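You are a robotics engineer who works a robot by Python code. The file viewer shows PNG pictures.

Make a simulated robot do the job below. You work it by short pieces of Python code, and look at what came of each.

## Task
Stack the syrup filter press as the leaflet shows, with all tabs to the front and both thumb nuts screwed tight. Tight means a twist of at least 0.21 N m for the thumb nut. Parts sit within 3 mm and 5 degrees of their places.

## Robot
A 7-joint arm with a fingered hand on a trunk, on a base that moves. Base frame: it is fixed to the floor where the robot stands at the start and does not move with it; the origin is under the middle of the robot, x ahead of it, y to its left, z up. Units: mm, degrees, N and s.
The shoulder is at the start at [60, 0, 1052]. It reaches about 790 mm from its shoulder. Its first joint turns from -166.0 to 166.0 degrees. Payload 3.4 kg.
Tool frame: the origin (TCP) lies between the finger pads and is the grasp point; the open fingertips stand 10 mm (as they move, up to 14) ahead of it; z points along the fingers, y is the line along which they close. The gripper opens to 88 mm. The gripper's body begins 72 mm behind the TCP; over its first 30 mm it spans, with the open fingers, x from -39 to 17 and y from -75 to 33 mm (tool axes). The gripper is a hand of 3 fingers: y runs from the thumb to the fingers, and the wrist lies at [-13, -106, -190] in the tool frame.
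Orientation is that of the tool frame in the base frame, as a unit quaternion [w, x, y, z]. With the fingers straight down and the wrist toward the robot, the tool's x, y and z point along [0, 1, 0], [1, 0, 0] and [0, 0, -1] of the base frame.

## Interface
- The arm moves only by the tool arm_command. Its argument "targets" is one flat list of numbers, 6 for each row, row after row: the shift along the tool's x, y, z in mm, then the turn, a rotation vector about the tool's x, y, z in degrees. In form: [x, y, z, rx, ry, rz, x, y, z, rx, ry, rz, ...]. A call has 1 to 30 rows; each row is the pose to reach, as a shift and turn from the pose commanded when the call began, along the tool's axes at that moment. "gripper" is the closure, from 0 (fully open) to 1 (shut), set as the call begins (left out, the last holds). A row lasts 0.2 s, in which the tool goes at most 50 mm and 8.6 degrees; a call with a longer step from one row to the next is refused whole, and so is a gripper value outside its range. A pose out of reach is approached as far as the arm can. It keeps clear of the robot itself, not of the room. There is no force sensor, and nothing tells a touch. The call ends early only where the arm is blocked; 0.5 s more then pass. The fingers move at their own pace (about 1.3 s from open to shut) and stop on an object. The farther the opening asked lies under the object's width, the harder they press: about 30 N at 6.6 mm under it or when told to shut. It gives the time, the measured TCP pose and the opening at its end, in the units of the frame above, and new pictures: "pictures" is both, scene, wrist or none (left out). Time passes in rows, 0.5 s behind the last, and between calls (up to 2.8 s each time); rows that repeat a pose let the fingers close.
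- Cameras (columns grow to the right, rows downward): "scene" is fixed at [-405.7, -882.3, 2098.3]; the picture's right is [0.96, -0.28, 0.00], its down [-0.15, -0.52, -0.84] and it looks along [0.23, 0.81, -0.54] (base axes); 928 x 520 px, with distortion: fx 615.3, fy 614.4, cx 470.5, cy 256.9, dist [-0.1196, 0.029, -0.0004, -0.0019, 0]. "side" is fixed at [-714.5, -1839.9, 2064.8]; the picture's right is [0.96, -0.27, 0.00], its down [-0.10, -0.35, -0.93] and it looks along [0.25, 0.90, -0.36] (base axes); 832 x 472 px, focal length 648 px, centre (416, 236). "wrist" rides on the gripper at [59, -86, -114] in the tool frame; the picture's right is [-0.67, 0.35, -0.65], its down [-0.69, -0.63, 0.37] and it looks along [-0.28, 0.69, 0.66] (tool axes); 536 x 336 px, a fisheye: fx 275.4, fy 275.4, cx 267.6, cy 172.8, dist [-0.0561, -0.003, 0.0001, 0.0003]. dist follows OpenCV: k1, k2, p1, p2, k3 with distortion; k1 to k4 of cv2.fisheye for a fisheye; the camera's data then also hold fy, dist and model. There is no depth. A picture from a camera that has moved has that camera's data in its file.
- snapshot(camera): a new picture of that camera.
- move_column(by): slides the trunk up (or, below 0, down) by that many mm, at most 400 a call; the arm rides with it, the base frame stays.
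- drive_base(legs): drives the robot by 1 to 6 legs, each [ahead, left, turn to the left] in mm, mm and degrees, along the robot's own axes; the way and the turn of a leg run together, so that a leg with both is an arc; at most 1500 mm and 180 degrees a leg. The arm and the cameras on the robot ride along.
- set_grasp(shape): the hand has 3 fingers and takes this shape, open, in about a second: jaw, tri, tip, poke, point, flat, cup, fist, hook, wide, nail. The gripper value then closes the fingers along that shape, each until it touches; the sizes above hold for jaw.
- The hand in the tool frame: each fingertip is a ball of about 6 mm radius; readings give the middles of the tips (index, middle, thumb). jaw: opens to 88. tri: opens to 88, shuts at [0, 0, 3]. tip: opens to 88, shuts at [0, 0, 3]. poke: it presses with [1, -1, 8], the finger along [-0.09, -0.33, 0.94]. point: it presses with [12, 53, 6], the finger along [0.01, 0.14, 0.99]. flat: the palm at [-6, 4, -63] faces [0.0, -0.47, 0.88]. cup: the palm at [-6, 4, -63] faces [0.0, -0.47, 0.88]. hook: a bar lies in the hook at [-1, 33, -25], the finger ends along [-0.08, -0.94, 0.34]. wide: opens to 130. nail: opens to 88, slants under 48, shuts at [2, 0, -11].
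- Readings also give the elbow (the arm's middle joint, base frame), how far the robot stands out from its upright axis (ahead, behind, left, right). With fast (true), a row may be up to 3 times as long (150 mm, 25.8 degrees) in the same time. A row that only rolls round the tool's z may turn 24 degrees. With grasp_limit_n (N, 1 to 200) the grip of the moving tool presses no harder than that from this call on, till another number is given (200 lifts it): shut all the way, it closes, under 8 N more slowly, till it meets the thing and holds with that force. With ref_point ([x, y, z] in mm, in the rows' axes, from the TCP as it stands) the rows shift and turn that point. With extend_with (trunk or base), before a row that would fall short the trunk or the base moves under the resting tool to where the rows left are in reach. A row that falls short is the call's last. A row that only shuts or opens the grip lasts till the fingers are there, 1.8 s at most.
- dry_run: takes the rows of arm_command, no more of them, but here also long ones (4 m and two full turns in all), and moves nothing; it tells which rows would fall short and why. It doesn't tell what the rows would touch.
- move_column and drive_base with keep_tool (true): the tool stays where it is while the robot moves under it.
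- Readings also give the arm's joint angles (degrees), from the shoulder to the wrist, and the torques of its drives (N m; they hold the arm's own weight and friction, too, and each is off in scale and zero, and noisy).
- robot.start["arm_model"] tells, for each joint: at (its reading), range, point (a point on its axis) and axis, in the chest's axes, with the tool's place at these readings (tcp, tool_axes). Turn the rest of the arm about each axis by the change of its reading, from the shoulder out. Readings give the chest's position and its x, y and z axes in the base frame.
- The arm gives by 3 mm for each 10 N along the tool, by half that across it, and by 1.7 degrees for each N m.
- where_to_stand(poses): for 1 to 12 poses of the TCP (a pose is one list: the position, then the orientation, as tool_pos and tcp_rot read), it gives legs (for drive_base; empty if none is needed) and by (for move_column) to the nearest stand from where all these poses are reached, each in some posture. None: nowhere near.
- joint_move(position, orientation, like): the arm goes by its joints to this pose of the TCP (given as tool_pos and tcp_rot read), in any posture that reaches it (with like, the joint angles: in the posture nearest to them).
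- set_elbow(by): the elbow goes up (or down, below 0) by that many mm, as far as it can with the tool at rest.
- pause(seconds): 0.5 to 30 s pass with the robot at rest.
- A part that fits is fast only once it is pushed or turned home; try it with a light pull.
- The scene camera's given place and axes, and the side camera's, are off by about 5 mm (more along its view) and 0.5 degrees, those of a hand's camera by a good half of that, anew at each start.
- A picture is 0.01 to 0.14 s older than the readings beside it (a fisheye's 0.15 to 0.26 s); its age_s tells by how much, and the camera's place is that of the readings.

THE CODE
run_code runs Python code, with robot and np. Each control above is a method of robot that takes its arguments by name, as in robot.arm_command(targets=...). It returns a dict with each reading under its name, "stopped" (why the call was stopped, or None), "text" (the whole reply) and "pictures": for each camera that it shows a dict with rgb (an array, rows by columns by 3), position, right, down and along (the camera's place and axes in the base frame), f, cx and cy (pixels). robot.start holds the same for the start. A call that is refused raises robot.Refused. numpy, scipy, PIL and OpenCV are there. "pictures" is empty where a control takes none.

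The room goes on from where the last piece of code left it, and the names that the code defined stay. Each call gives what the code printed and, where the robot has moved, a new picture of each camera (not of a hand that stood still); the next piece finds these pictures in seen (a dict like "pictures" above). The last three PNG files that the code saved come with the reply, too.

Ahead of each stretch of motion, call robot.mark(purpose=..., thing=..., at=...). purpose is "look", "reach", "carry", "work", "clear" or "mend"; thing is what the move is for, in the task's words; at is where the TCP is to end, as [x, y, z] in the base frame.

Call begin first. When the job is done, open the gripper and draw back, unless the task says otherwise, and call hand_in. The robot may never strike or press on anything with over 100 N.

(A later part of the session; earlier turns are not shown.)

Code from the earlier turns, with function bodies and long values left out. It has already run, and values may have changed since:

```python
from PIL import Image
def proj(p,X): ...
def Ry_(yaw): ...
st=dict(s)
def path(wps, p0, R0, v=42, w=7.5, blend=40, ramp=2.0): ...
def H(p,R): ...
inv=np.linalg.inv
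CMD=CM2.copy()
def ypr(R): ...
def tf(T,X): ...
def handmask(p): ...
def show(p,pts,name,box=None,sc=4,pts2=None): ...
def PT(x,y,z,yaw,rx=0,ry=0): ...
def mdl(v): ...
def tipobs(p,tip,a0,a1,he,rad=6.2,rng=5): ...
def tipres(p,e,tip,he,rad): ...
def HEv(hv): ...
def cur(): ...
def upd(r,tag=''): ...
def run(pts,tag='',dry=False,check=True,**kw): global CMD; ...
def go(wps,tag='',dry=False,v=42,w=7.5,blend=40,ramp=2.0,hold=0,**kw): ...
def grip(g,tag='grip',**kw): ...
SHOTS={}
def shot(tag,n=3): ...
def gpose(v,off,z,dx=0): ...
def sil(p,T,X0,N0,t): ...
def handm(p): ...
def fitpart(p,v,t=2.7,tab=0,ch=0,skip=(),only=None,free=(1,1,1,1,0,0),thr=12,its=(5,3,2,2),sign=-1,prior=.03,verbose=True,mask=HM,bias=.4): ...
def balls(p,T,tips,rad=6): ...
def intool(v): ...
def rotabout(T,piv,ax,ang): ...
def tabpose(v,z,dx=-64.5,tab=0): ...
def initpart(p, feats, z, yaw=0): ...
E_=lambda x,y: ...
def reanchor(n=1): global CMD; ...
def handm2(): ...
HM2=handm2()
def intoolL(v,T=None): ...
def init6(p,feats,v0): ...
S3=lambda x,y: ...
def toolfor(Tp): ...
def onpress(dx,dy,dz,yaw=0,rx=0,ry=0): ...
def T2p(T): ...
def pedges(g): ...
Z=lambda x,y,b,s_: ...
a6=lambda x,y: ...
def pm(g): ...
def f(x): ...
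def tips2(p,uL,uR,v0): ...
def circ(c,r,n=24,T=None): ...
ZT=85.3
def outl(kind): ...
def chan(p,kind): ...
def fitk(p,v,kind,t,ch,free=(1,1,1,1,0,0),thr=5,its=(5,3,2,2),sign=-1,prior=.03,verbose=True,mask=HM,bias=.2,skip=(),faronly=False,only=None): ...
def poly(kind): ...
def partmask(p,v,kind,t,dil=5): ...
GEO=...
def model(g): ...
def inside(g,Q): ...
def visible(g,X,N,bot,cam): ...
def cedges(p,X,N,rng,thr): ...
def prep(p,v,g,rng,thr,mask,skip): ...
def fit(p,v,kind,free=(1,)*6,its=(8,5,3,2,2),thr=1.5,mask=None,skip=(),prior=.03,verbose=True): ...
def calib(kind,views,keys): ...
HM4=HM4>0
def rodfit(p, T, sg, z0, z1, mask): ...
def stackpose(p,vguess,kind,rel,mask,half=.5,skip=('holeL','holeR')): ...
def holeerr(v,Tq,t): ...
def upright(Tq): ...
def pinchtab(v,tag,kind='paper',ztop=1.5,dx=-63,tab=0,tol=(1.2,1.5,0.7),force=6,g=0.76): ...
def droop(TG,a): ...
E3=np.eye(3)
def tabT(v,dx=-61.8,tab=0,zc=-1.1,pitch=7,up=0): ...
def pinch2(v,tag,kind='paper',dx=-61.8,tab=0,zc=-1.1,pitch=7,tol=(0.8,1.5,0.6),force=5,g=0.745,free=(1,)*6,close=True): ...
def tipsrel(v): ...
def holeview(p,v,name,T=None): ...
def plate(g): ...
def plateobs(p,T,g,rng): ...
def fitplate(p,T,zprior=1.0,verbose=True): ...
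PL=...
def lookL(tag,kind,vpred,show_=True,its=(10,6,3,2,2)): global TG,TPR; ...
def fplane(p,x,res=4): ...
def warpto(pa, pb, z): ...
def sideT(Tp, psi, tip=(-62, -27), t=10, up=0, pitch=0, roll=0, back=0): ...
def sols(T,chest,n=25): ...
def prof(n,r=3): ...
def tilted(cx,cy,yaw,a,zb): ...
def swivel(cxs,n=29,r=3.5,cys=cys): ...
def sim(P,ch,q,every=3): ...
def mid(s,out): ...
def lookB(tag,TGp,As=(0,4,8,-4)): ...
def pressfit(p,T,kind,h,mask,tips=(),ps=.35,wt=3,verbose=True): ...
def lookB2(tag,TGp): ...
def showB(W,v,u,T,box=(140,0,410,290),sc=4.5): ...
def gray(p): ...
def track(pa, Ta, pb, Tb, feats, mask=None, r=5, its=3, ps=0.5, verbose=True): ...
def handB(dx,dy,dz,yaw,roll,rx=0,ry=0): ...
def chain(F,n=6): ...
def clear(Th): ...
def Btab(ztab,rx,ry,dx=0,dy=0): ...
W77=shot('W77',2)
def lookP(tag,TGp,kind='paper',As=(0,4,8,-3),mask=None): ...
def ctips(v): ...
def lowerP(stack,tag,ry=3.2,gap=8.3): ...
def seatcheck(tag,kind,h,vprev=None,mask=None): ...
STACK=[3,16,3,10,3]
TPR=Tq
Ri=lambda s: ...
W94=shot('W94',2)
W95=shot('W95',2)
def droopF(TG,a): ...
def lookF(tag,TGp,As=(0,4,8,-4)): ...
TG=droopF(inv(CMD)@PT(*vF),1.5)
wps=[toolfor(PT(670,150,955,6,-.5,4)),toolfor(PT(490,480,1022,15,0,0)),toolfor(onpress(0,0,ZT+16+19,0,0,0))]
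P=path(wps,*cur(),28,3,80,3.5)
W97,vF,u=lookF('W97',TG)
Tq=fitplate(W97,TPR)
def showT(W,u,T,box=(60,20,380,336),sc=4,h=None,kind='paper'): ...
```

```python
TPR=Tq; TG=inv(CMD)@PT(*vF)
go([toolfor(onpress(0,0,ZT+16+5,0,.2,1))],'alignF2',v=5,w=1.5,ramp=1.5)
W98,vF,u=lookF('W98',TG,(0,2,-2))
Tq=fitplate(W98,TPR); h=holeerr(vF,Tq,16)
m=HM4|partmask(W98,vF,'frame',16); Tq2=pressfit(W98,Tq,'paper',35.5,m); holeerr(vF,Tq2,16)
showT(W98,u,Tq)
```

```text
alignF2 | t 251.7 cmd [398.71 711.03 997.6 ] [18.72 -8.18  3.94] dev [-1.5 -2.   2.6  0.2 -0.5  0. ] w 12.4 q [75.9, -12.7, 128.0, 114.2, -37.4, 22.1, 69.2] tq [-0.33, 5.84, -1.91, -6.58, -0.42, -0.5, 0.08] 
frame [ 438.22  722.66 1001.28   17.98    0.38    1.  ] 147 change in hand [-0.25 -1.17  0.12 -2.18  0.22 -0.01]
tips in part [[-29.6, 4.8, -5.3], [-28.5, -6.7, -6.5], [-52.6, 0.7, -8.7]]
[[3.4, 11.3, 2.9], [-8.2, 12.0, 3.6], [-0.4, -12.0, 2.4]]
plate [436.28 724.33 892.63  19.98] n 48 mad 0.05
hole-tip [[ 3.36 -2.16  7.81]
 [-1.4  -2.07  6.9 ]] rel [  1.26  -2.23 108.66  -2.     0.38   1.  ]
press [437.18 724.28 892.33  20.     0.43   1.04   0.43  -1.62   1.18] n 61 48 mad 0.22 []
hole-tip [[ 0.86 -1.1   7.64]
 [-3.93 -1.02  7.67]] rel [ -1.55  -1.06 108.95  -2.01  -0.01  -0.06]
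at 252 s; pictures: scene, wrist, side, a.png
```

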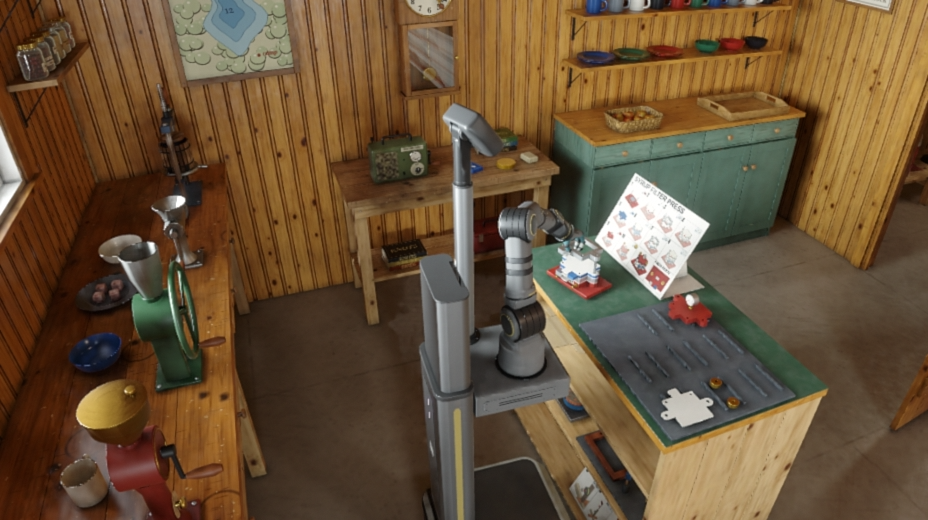

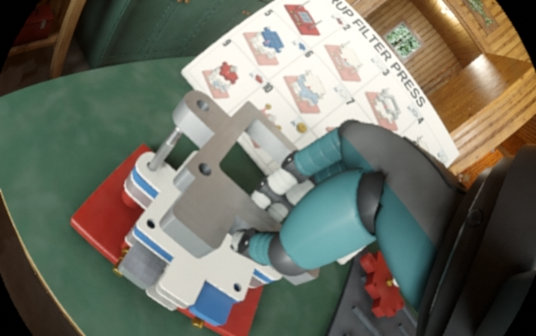

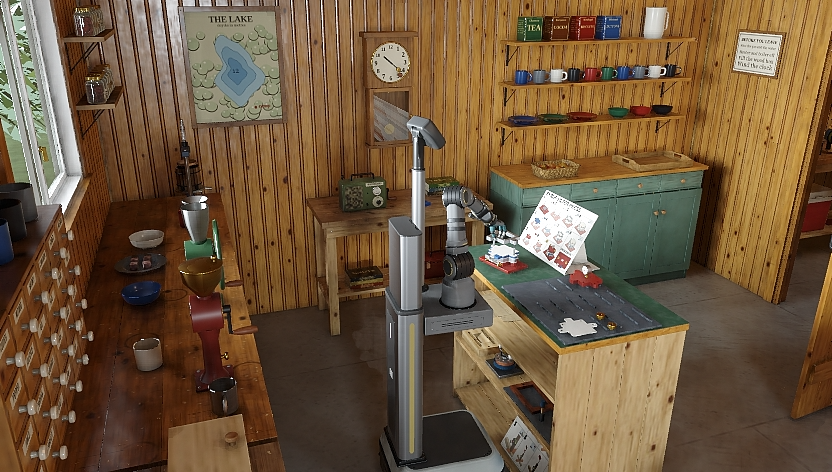

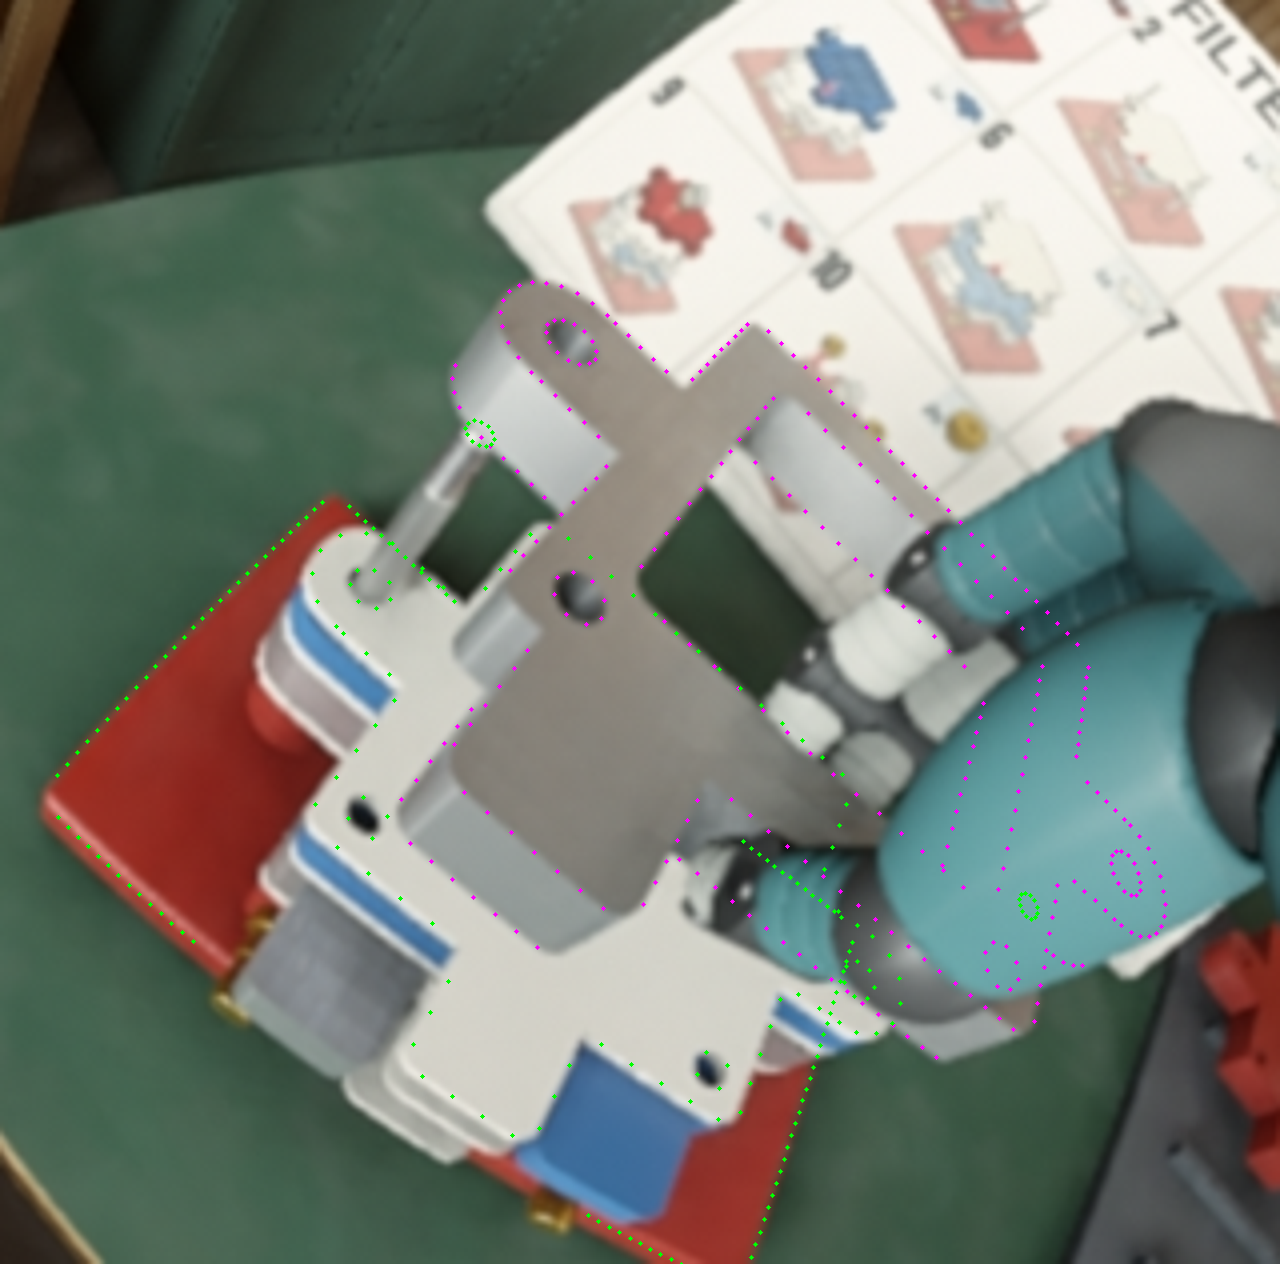

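```python
def rodpts(W,T,s):
    out=[]
    for z in np.linspace(37,ZT-1.3,9):
        C=tf(T,[0,s*68.05,z])[0]; d=C-W['position']; h_=np.array([-d[1],d[0],0]); h_/=np.linalg.norm(h_); out+=[C+4*h_,C-4*h_]
    return np.r_[proj(W,np.array(out)),proj(W,circ([0,s*68.05,ZT],2.75,12,T))]
ims=[]
T97=TPR; T97b=pressfit(W97,T97,'paper',35.5,HM4|partmask(W97,[434.88,725.23,1014.45,20.3,-2.27,.2],'frame',16))
for W,Ta,Tb in ((W97,T97,T97b),(W98,Tq,Tq2)):
    show(W,rodpts(W,Ta,1),'a.png',(135,115,195,180),12,rodpts(W,Tb,1)); ims.append(np.array(Image.open('a.png')))
Image.fromarray(np.hstack(ims)).save('a.png')
```

```text
press [437.8  723.47 894.95  20.12   0.31   0.25   0.36  -0.92   1.36] n 89 49 mad 0.11 []
at 252 s; pictures: a.png
```

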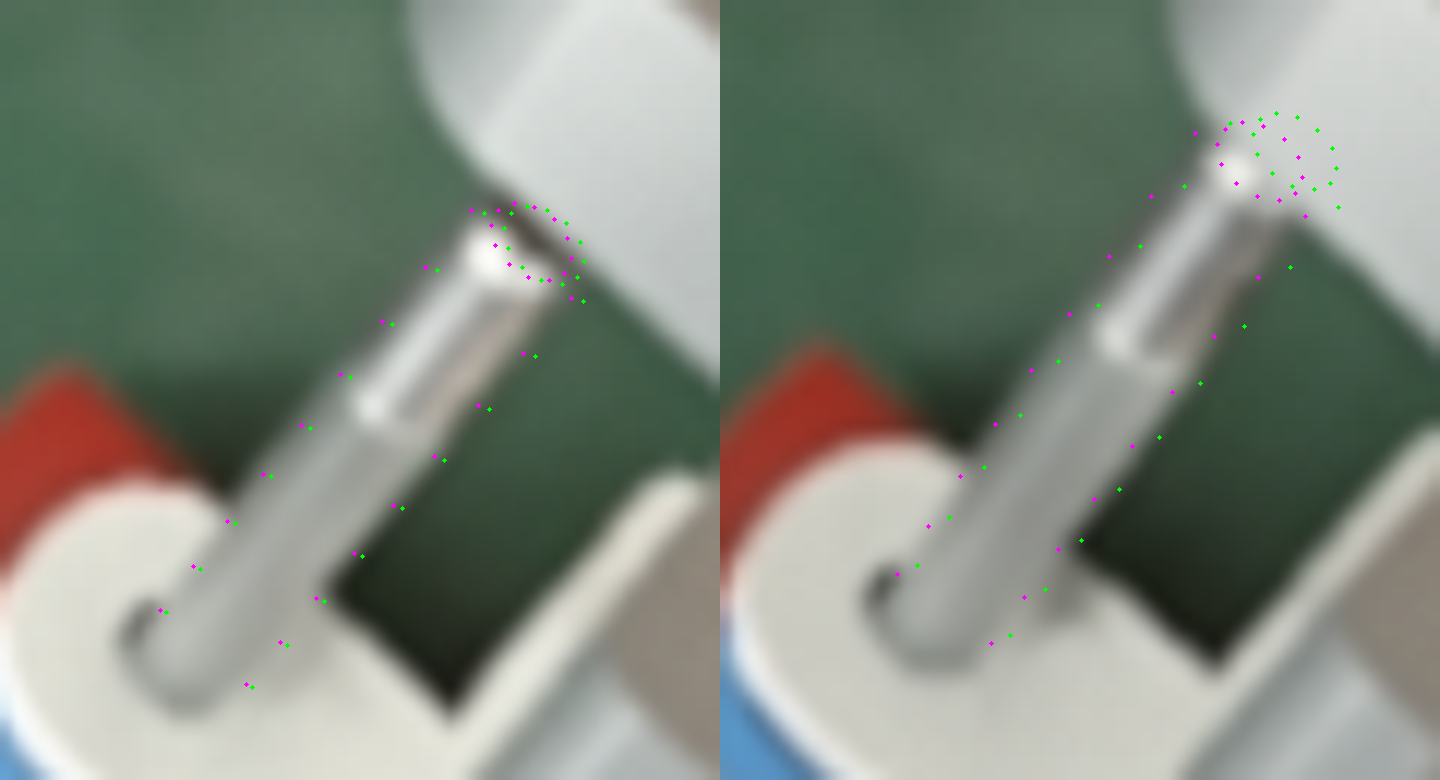

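```python
TPR=Tq; TG=inv(CMD)@PT(*vF)
go([toolfor(onpress(0,0,ZT+16+3,0,0,1))],'alignF2',v=3,w=1.2,ramp=1)
W99,vF,u=lookF('W99',TG,(0,2,-2))
Tq=fitplate(W99,TPR); h=holeerr(vF,Tq,16)
showT(W99,u,Tq)
```

```text
alignF2 | t 252.8 cmd [397.21 711.29 993.24] [20.78 -8.17  3.55] dev [-2.4 -3.7  1.6  0.4 -0.7  0. ] w 12.5 q [76.0, -12.6, 127.9, 115.4, -37.9, 20.2, 68.1] tq [-0.24, 5.34, -1.65, -6.5, -0.33, -0.47, 0.1] 
frame [436.21 724.35 996.91  19.98   0.02   1.09] 149 change in hand [-0.06  0.05 -0.02 -0.    0.02  0.09]
tips in part [[-29.5, 4.8, -5.3], [-28.4, -6.7, -6.6], [-52.5, 0.6, -8.8]]
[[3.4, 11.3, 2.9], [-8.2, 12.0, 3.6], [-0.4, -12.0, 2.4]]
plate [436.57 725.18 893.58  20.1 ] n 47 mad 0.06
hole-tip [[-0.79 -0.65  2.05]
 [-1.08 -0.65  2.02]] rel [ -0.63  -0.65 103.33  -0.12   0.02   1.09]
at 253 s; pictures: scene, wrist, side, a.png
```

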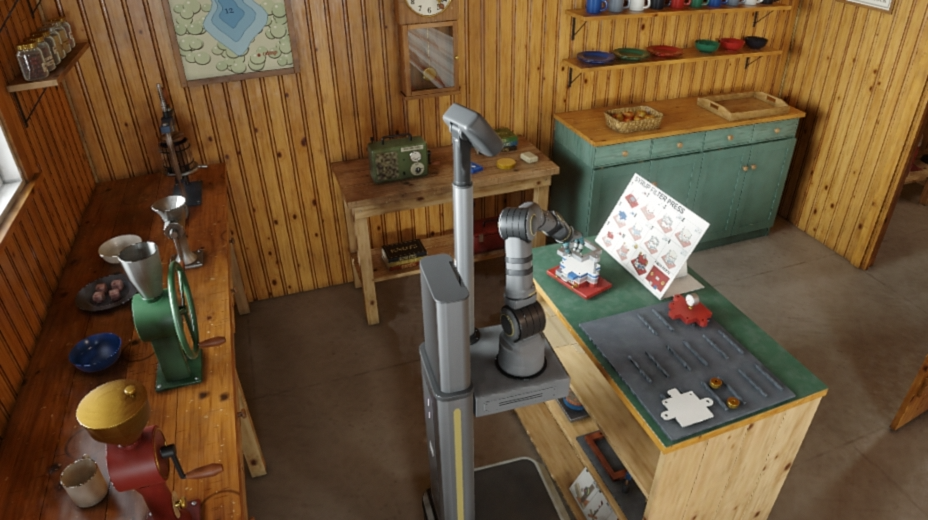

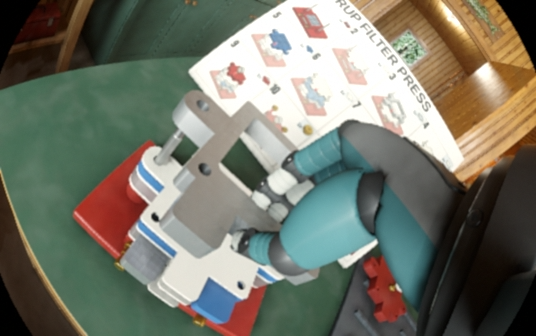

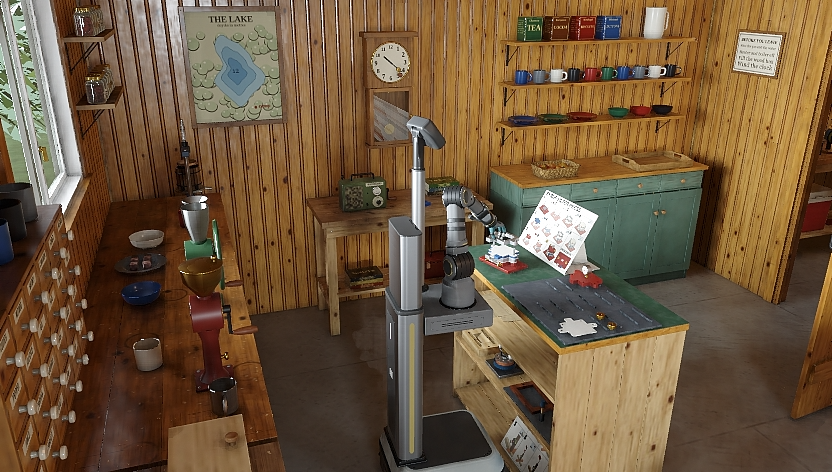

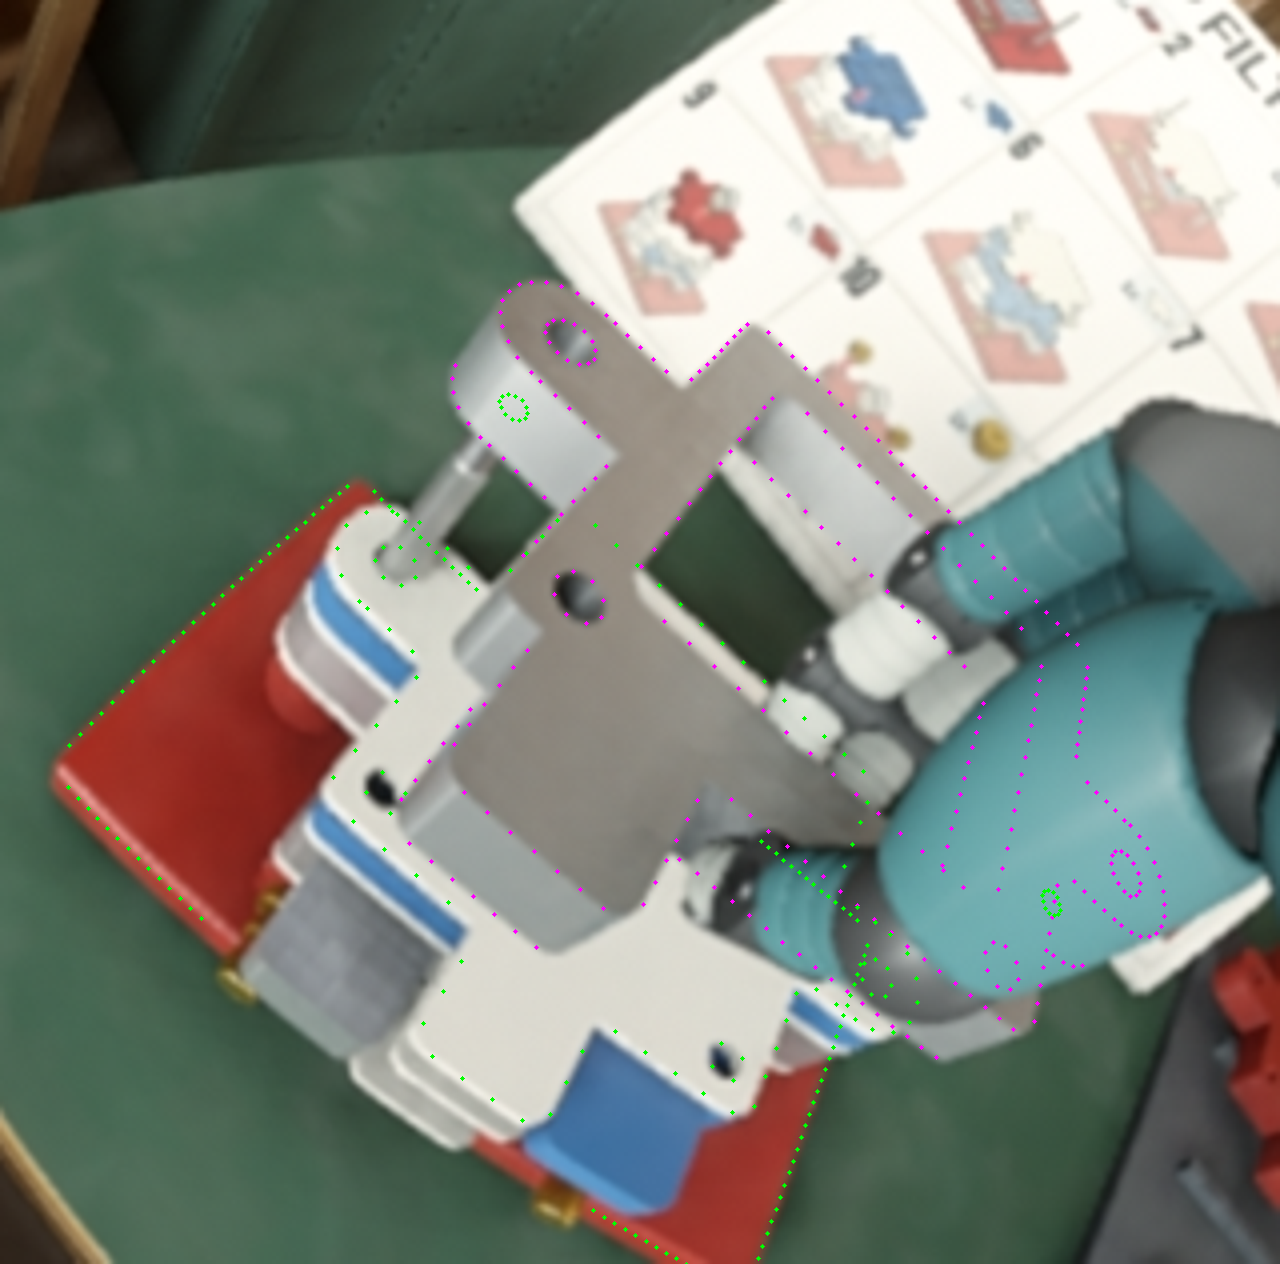

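```python
TPR=Tq; TG=inv(CMD)@PT(*vF)
def handF(dx,dy,dz,roll,yaw=0,rx=0,ry=0): return toolfor(onpress(dx,dy,dz,yaw,rx,ry)@H([-42,0,-8],E3)@PT(0,0,0,0,0,roll)@H([42,0,8],E3))
z0=ZT+16
P=[handF(.2,0,z0+1.5,1),handF(.2,0,z0,1.5),handF(.2,0,z0-1.5,2.5),handF(.2,0,z0-3,3),handF(.2,0,z0-5,3),handF(.2,0,z0-7,3)]
run(P,'insertF2')
W100,vF,u=lookF('W100',TG,(0,-4,-8,3))
Tq=fitplate(W100,TPR); h=holeerr(vF,Tq,16)
showT(W100,u,Tq)
```

```text
insertF2 | t 254.5 cmd [398.04 712.2  983.37] [20.9  -6.26  3.56] dev [-1.5 -2.2  0.   0.5 -0.7 -0.3] w 13.9 q [77.1, -15.6, 127.6, 114.1, -27.4, 19.2, 59.4] tq [-0.44, 5.84, -1.24, -6.77, -0.19, -0.7, 0.1] 
frame [436.67 724.86 986.42  20.37   1.46   2.24] 135 change in hand [-0.62 -0.33  0.72  0.3   1.44 -0.76]
tips in part [[-28.9, 5.1, -5.8], [-29.0, -7.4, -4.9], [-52.9, 0.9, -8.6]]
[[3.4, 11.3, 2.9], [-9.1, 11.2, 1.6], [-0.5, -12.9, 2.0]]
plate [435.6  723.35 893.34  20.23] n 47 mad 0.05
hole-tip [[ 0.77  1.43 -6.47]
 [ 1.03  1.48 -9.94]] rel [ 1.52  1.05 93.08  0.14  1.46  2.24]
at 255 s; pictures: scene, wrist, side, a.png
```

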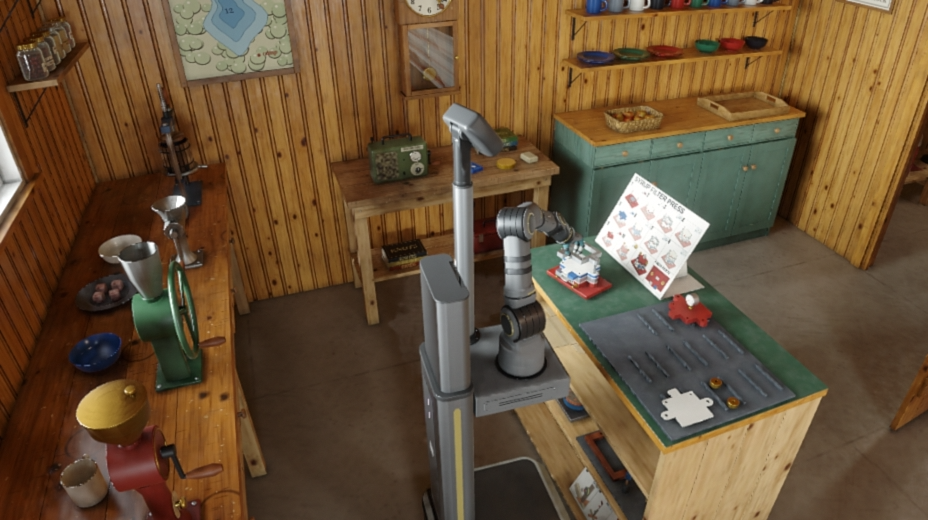

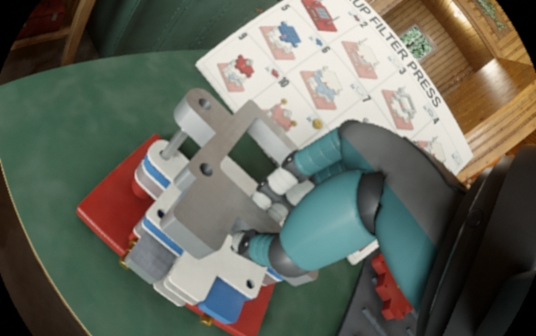

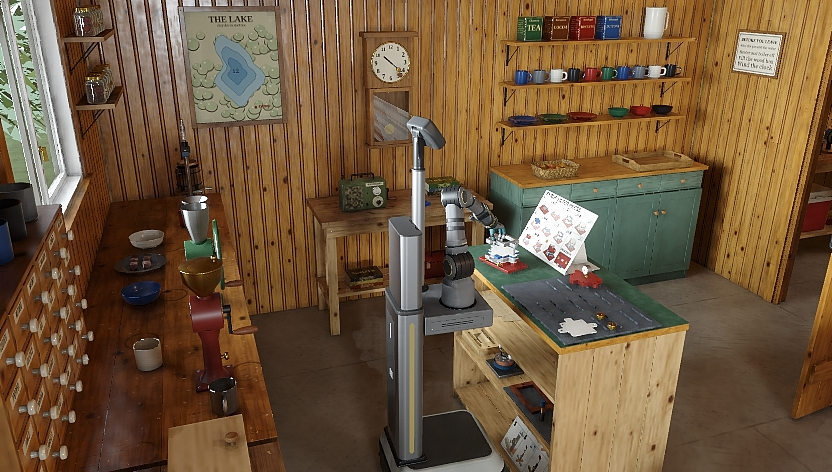

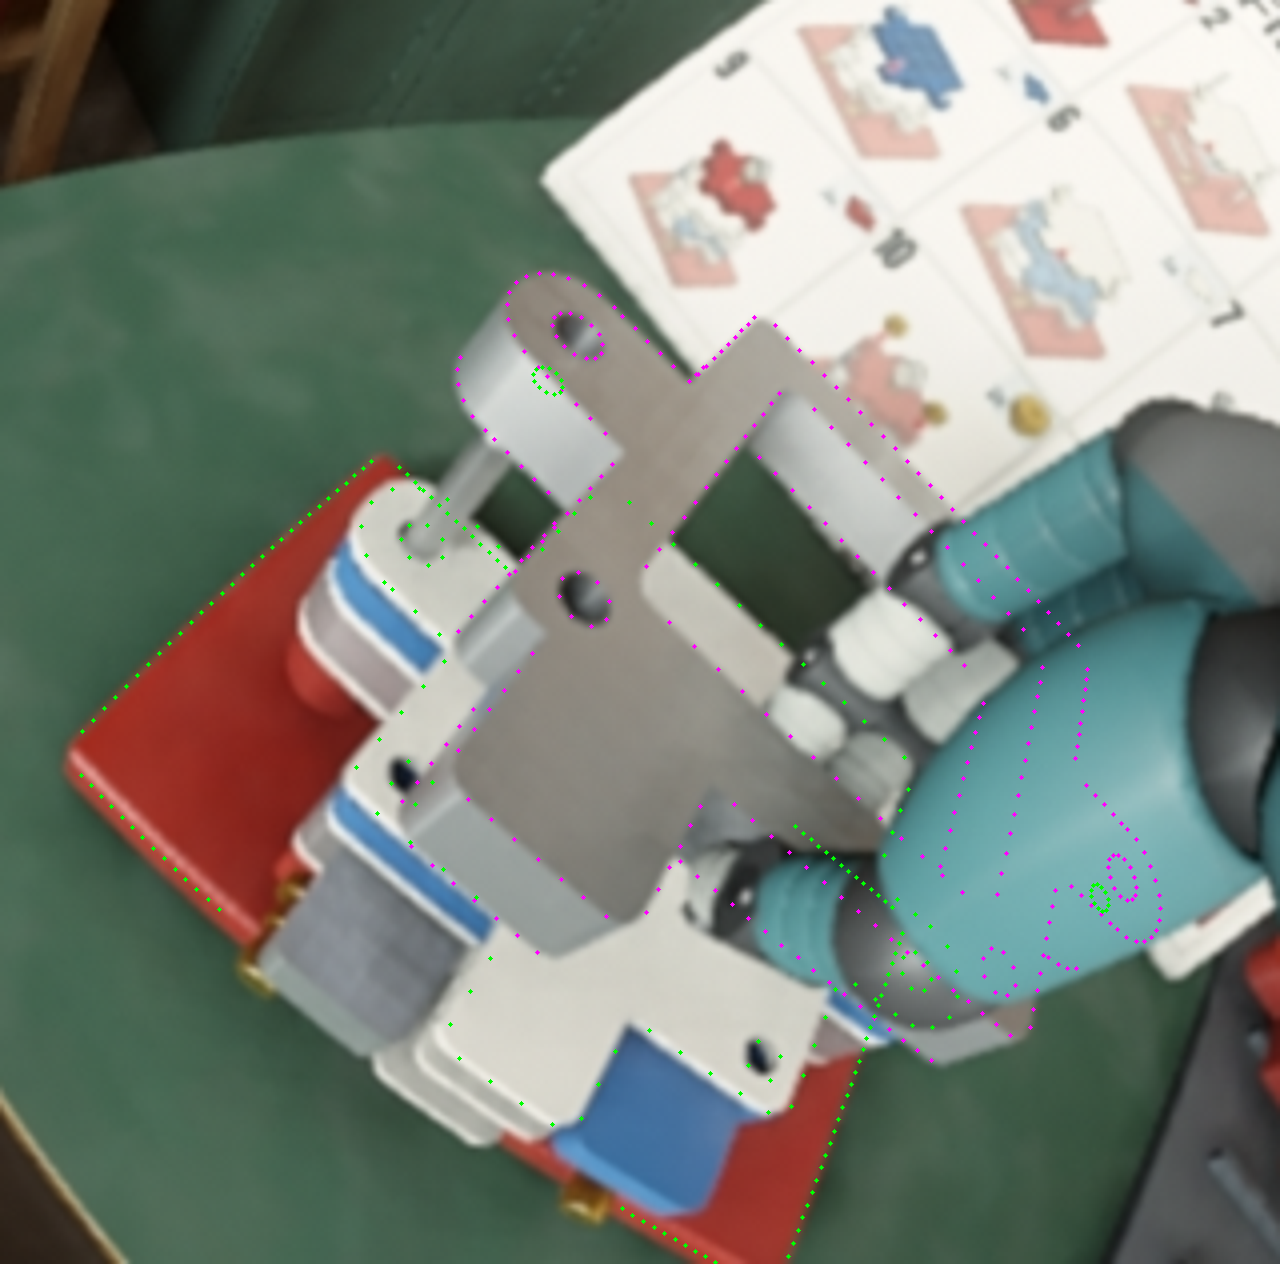

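```python
TPR=Tq; print('free pose',T2p(inv(TPR)@CMD@TG))
go([handF(0,.1,z0-12,3.5,rx=-.3),handF(0,.1,z0-30,3.5,rx=-.3)],'slideF2',v=4.5,w=1.5,blend=3,ramp=1.5)
W101,vF,u=lookF('W101',TG,(0,-4,-8,3))
Tq=fitplate(W101,TPR); h=holeerr(vF,Tq,16); print('free pose',T2p(inv(Tq)@CMD@TG))
showT(W101,u,Tq)
```

```text
free pose [ 2.1   1.38 92.33 -0.13  0.    3.  ]
slideF2 | t 256.3 cmd [396.91 710.29 960.12] [21.06 -5.75  3.27] dev [-1.1 -1.5  1.   0.3 -0.8  0.1] w 13.4 q [78.3, -18.7, 128.3, 115.8, -25.9, 15.2, 59.3] tq [-0.11, 5.72, -2.86, -4.65, -0.25, -0.08, 0.0] 
frame [435.57 723.08 963.07  20.11   2.45   2.2 ] 139 change in hand [-0.6  -0.33  0.97 -0.03  2.76 -1.3 ]
tips in part [[-29.0, 4.8, -5.8], [-29.0, -7.7, -4.7], [-53.0, 0.4, -8.3]]
[[3.4, 11.3, 2.9], [-9.1, 11.2, 1.6], [-0.5, -12.9, 2.0]]
plate [435.56 723.5  893.38  19.84] n 45 mad 0.08
hole-tip [[ -1.02   0.23 -28.67]
 [ -0.49   0.35 -34.49]] rel [-0.14 -0.39 69.69  0.27  2.45  2.2 ]
free pose [ 0.4  -0.06 68.68  0.38 -0.3   3.5 ]
at 256 s; pictures: scene, wrist, side, a.png
```

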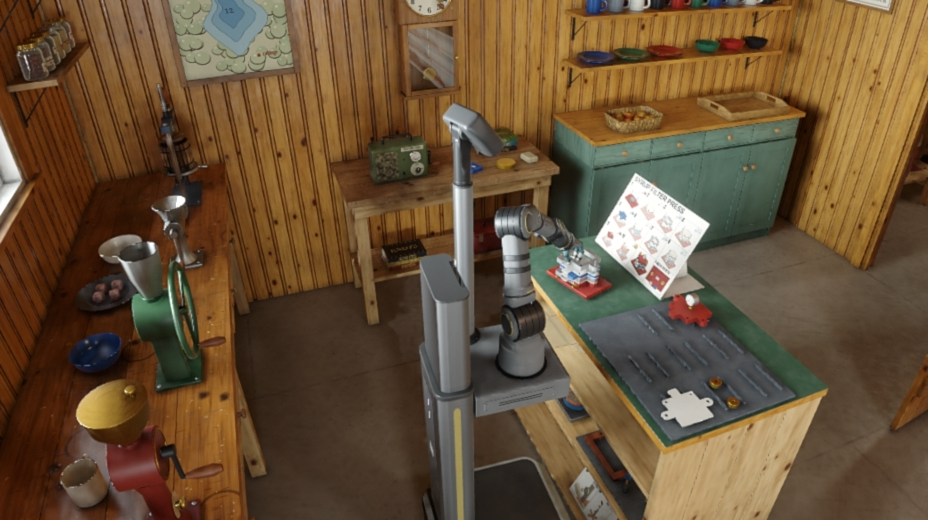

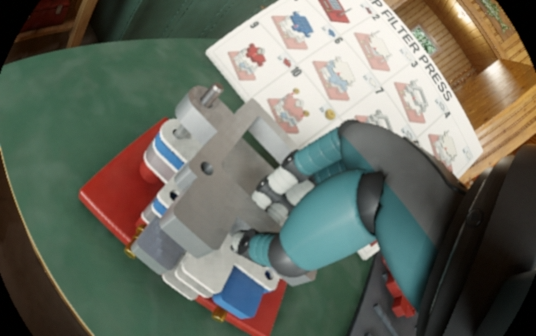

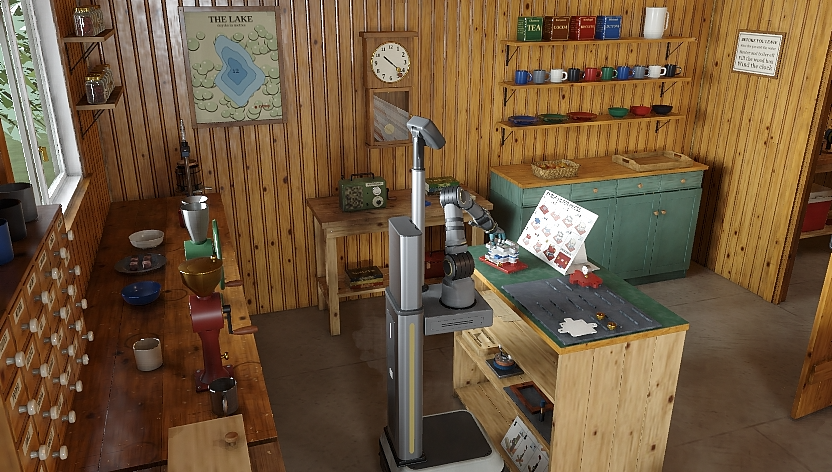

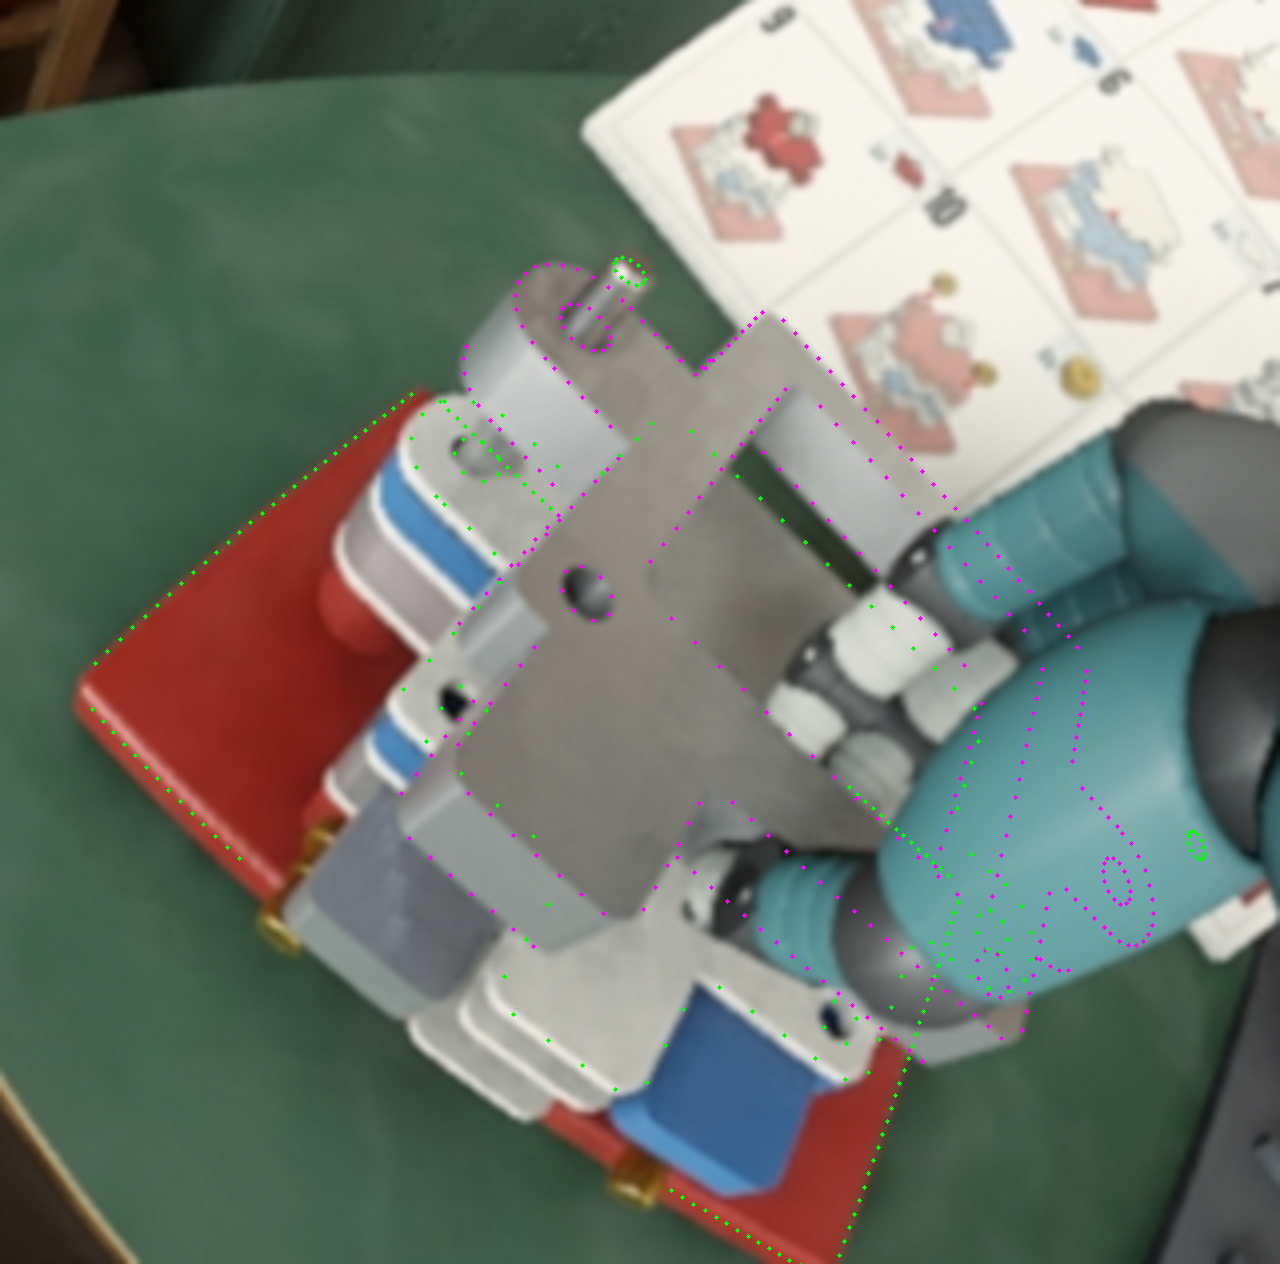

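```python
TPR=Tq
go([handF(-.3,0,60,3.5,rx=-1.2),handF(-.3,0,52.5,1.5,rx=-1.8)],'seatF2',v=4.5,w=1.5,blend=3,ramp=1.5)
W102,vF,u=lookF('W102',TG,(0,-4,3))
Tq=fitplate(W102,TPR); rel=T2p(inv(Tq)@PT(*vF)); print(rel)
if rel[2]<55.5:
    robot.mark(purpose='clear',thing='frame',at=[float(x) for x in CMD[:3,3]])
    grip(0.66)
    W103,vF,Tq=seatcheck('W103','frame',51.5,vF,HM4)
```

```text
seatF2 | t 258.1 cmd [396.46 710.36 941.37] [20.89 -7.73  1.73] dev [-2.4  0.4  4.   0.7 -0.6 -0.1] w 13.3 q [73.4, -24.2, 123.7, 116.9, -26.7, 11.8, 64.0] tq [-0.16, 4.31, -1.35, -2.07, 0.04, 0.19, -0.05] 
frame [435.81 723.16 942.6   20.18  -0.17   0.18] 127 change in hand [ 0.28 -0.3  -2.19  0.37  1.62 -1.33]
tips in part [[-31.2, 5.9, -2.1], [-29.9, -7.3, -1.7], [-49.4, 1.6, -3.3]]
[[4.1, 10.0, 2.3], [-9.1, 11.2, 1.6], [0.1, -8.2, 0.8]]
plate [436.09 722.08 892.46  20.06] n 43 mad 0.05
[ 0.11  1.11 50.14  0.12 -0.17  0.18]
grip | t 259.8 cmd [396.46 710.36 941.37] [20.89 -7.73  1.73] dev [-0.9  0.   1.5  0.6 -0.4 -0.2] w 30.4 q [73.8, -24.3, 124.0, 117.0, -26.5, 11.5, 64.0] tq [-0.34, 4.73, -1.3, -2.86, 0.05, 0.01, 0.0] 
[[4.6, 20.3, 3.9], [-9.5, 21.3, 2.7], [-0.2, -21.7, 2.2]]
plate [435.97 722.55 893.41  20.13] n 43 mad 0.04
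126 rel [ 0.56  1.62 50.39  0.16 -0.2   0.37]
at 260 s; pictures: scene, wrist, side, a.png
```

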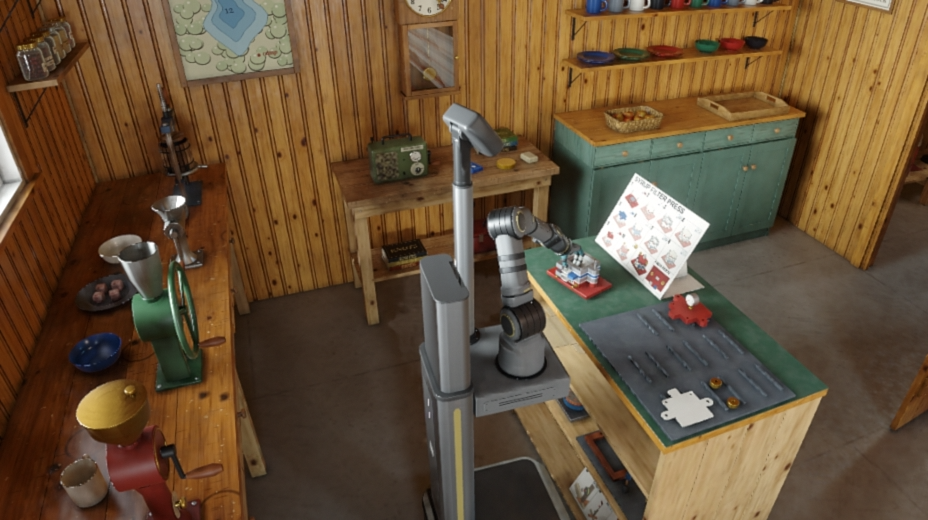

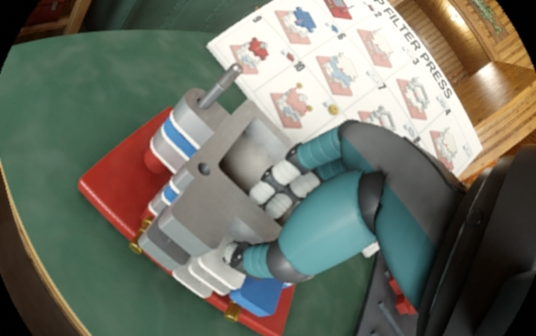

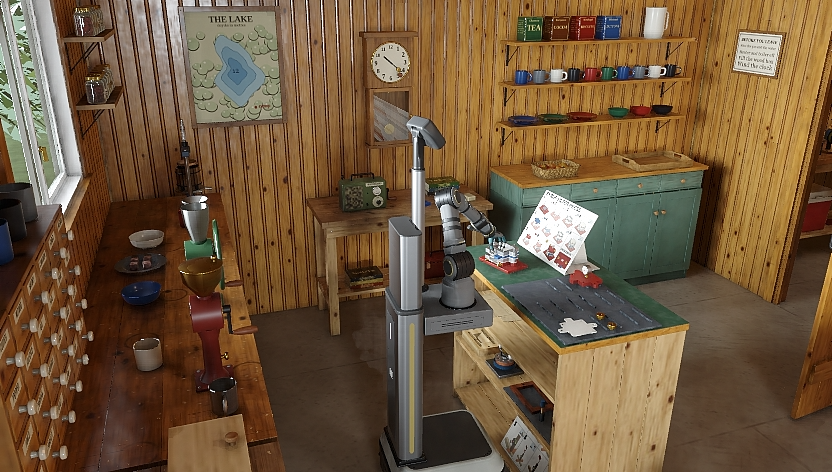

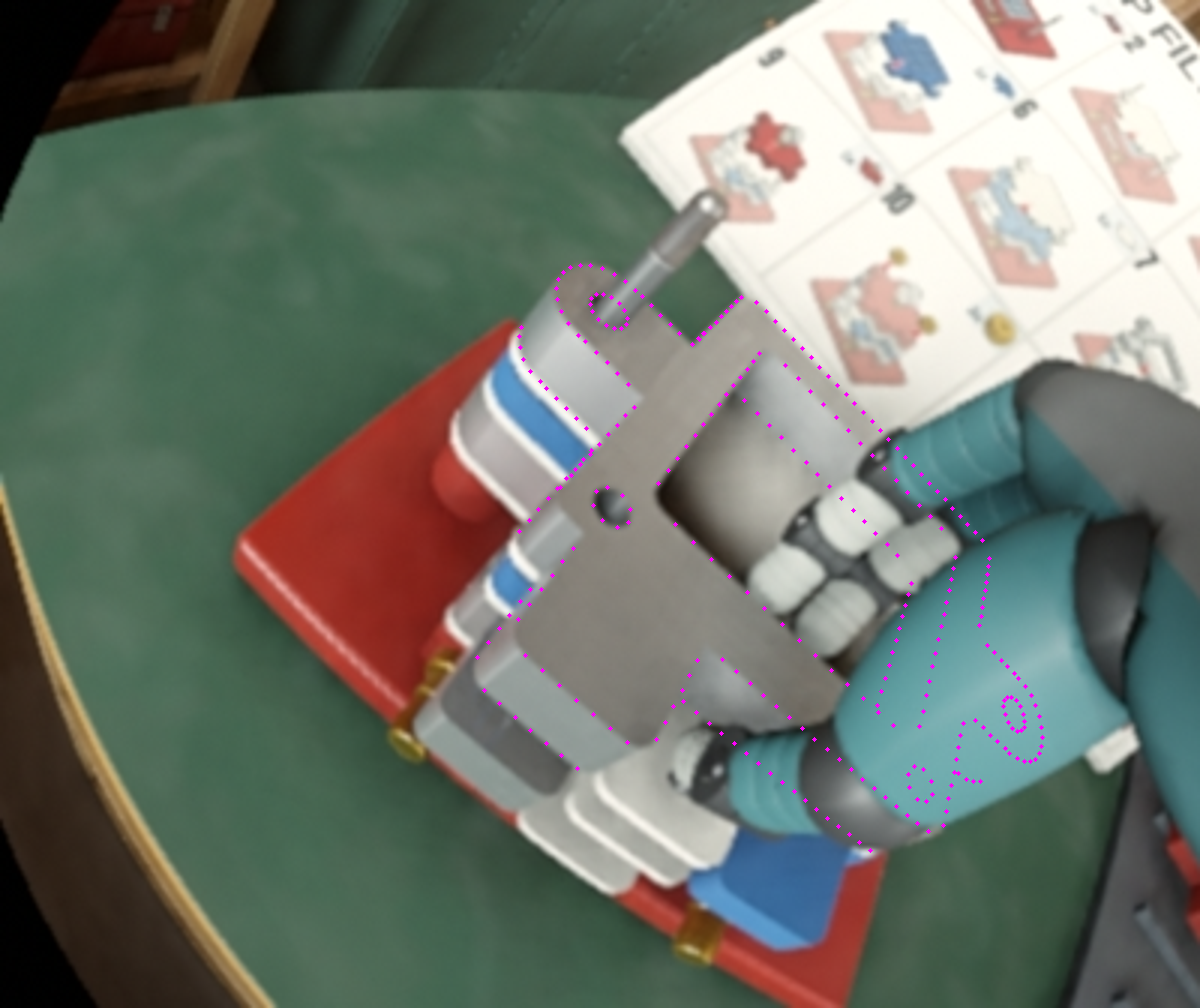

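```python
STACK=[3,16,3,10,3,16]; TPR=Tq
vD,u,e=fit(W77,[456,62,879.5,-88,0,0],'paper',free=(1,1,0,1,0,0),mask=HM2,its=(8,6,4,3,2))
pg,Rg=tabT(vD,up=24,dx=-65,pitch=7)
p0,R0=cur(); print(ypr(Rg),pg)
wps=[(p0+[-3,-2,58],R0),(np.array([400,600,1015.]),Ry_(-12)),(np.array([425,390,1000.]),Ry_(-90)),(np.array([450,160,950.]),Ry_(-168)),(pg,Rg)]
P=path(wps,p0,R0,44,8.2,35,2); print(len(P)); sim(P,np.array(st['chest position']),np.array(st['joint angles']),3)
d=run(P[:30],'t',dry=True)
```

```text
fit paper [457.76  57.04 879.5  -85.94   0.     0.     0.66] n 158 mad 0.26
[-175.94    0.     -7.  ] [453.18 121.54 905.03]
28
0 [ 75. -22. 125. 115. -26.  15.  62.] 0.0 [  79.  468. 1289.]
3 [ 64. -11. 115. 115. -34.  35.  71.] 0.0 [  84.  418. 1308.]
6 [ 61.  -5. 109. 115. -37.  53.  86.] 0.0 [  95.  394. 1314.]
9 [ 63.  -7. 104. 116. -34.  62.  99.] 0.0 [  94.  399. 1313.]
12 [ 74. -15. 103. 114. -25.  68. 105.] 0.0 [  95.  427. 1305.]
15 [ 91. -23. 105. 110. -14.  73. 109.] 0.0 [ 118.  458. 1291.]
18 [112. -33. 109. 105.  -4.  78. 111.] 0.0 [ 169.  476. 1268.]
21 [134. -43. 113.  95.   7.  85. 115.] 0.0 [ 236.  462. 1236.]
24 [156. -54. 116.  79.  17.  96. 122.] 0.0 [ 297.  408. 1196.]
27 [164. -84.  90.  73.  53. 111. 110.] 26.8 [ 341.  386. 1084.]
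DRY 28 would fall short: row 25, 26, 27, 28 (row 25: joint 6, 7 at its end (1 is at the shoulder); short by 3.0 mm and 20.0 degrees; another posture of the arm reaches the last pose; with extend_with the robot looks for a place from which the rows are in reach)
fingertips at the last pose, as now bent (base frame): [[431.0, 115.0, 898.0], [430.0, 128.0, 900.0], [473.0, 122.0, 900.0]]
at 260 s; pictures: scene, wrist, side
```

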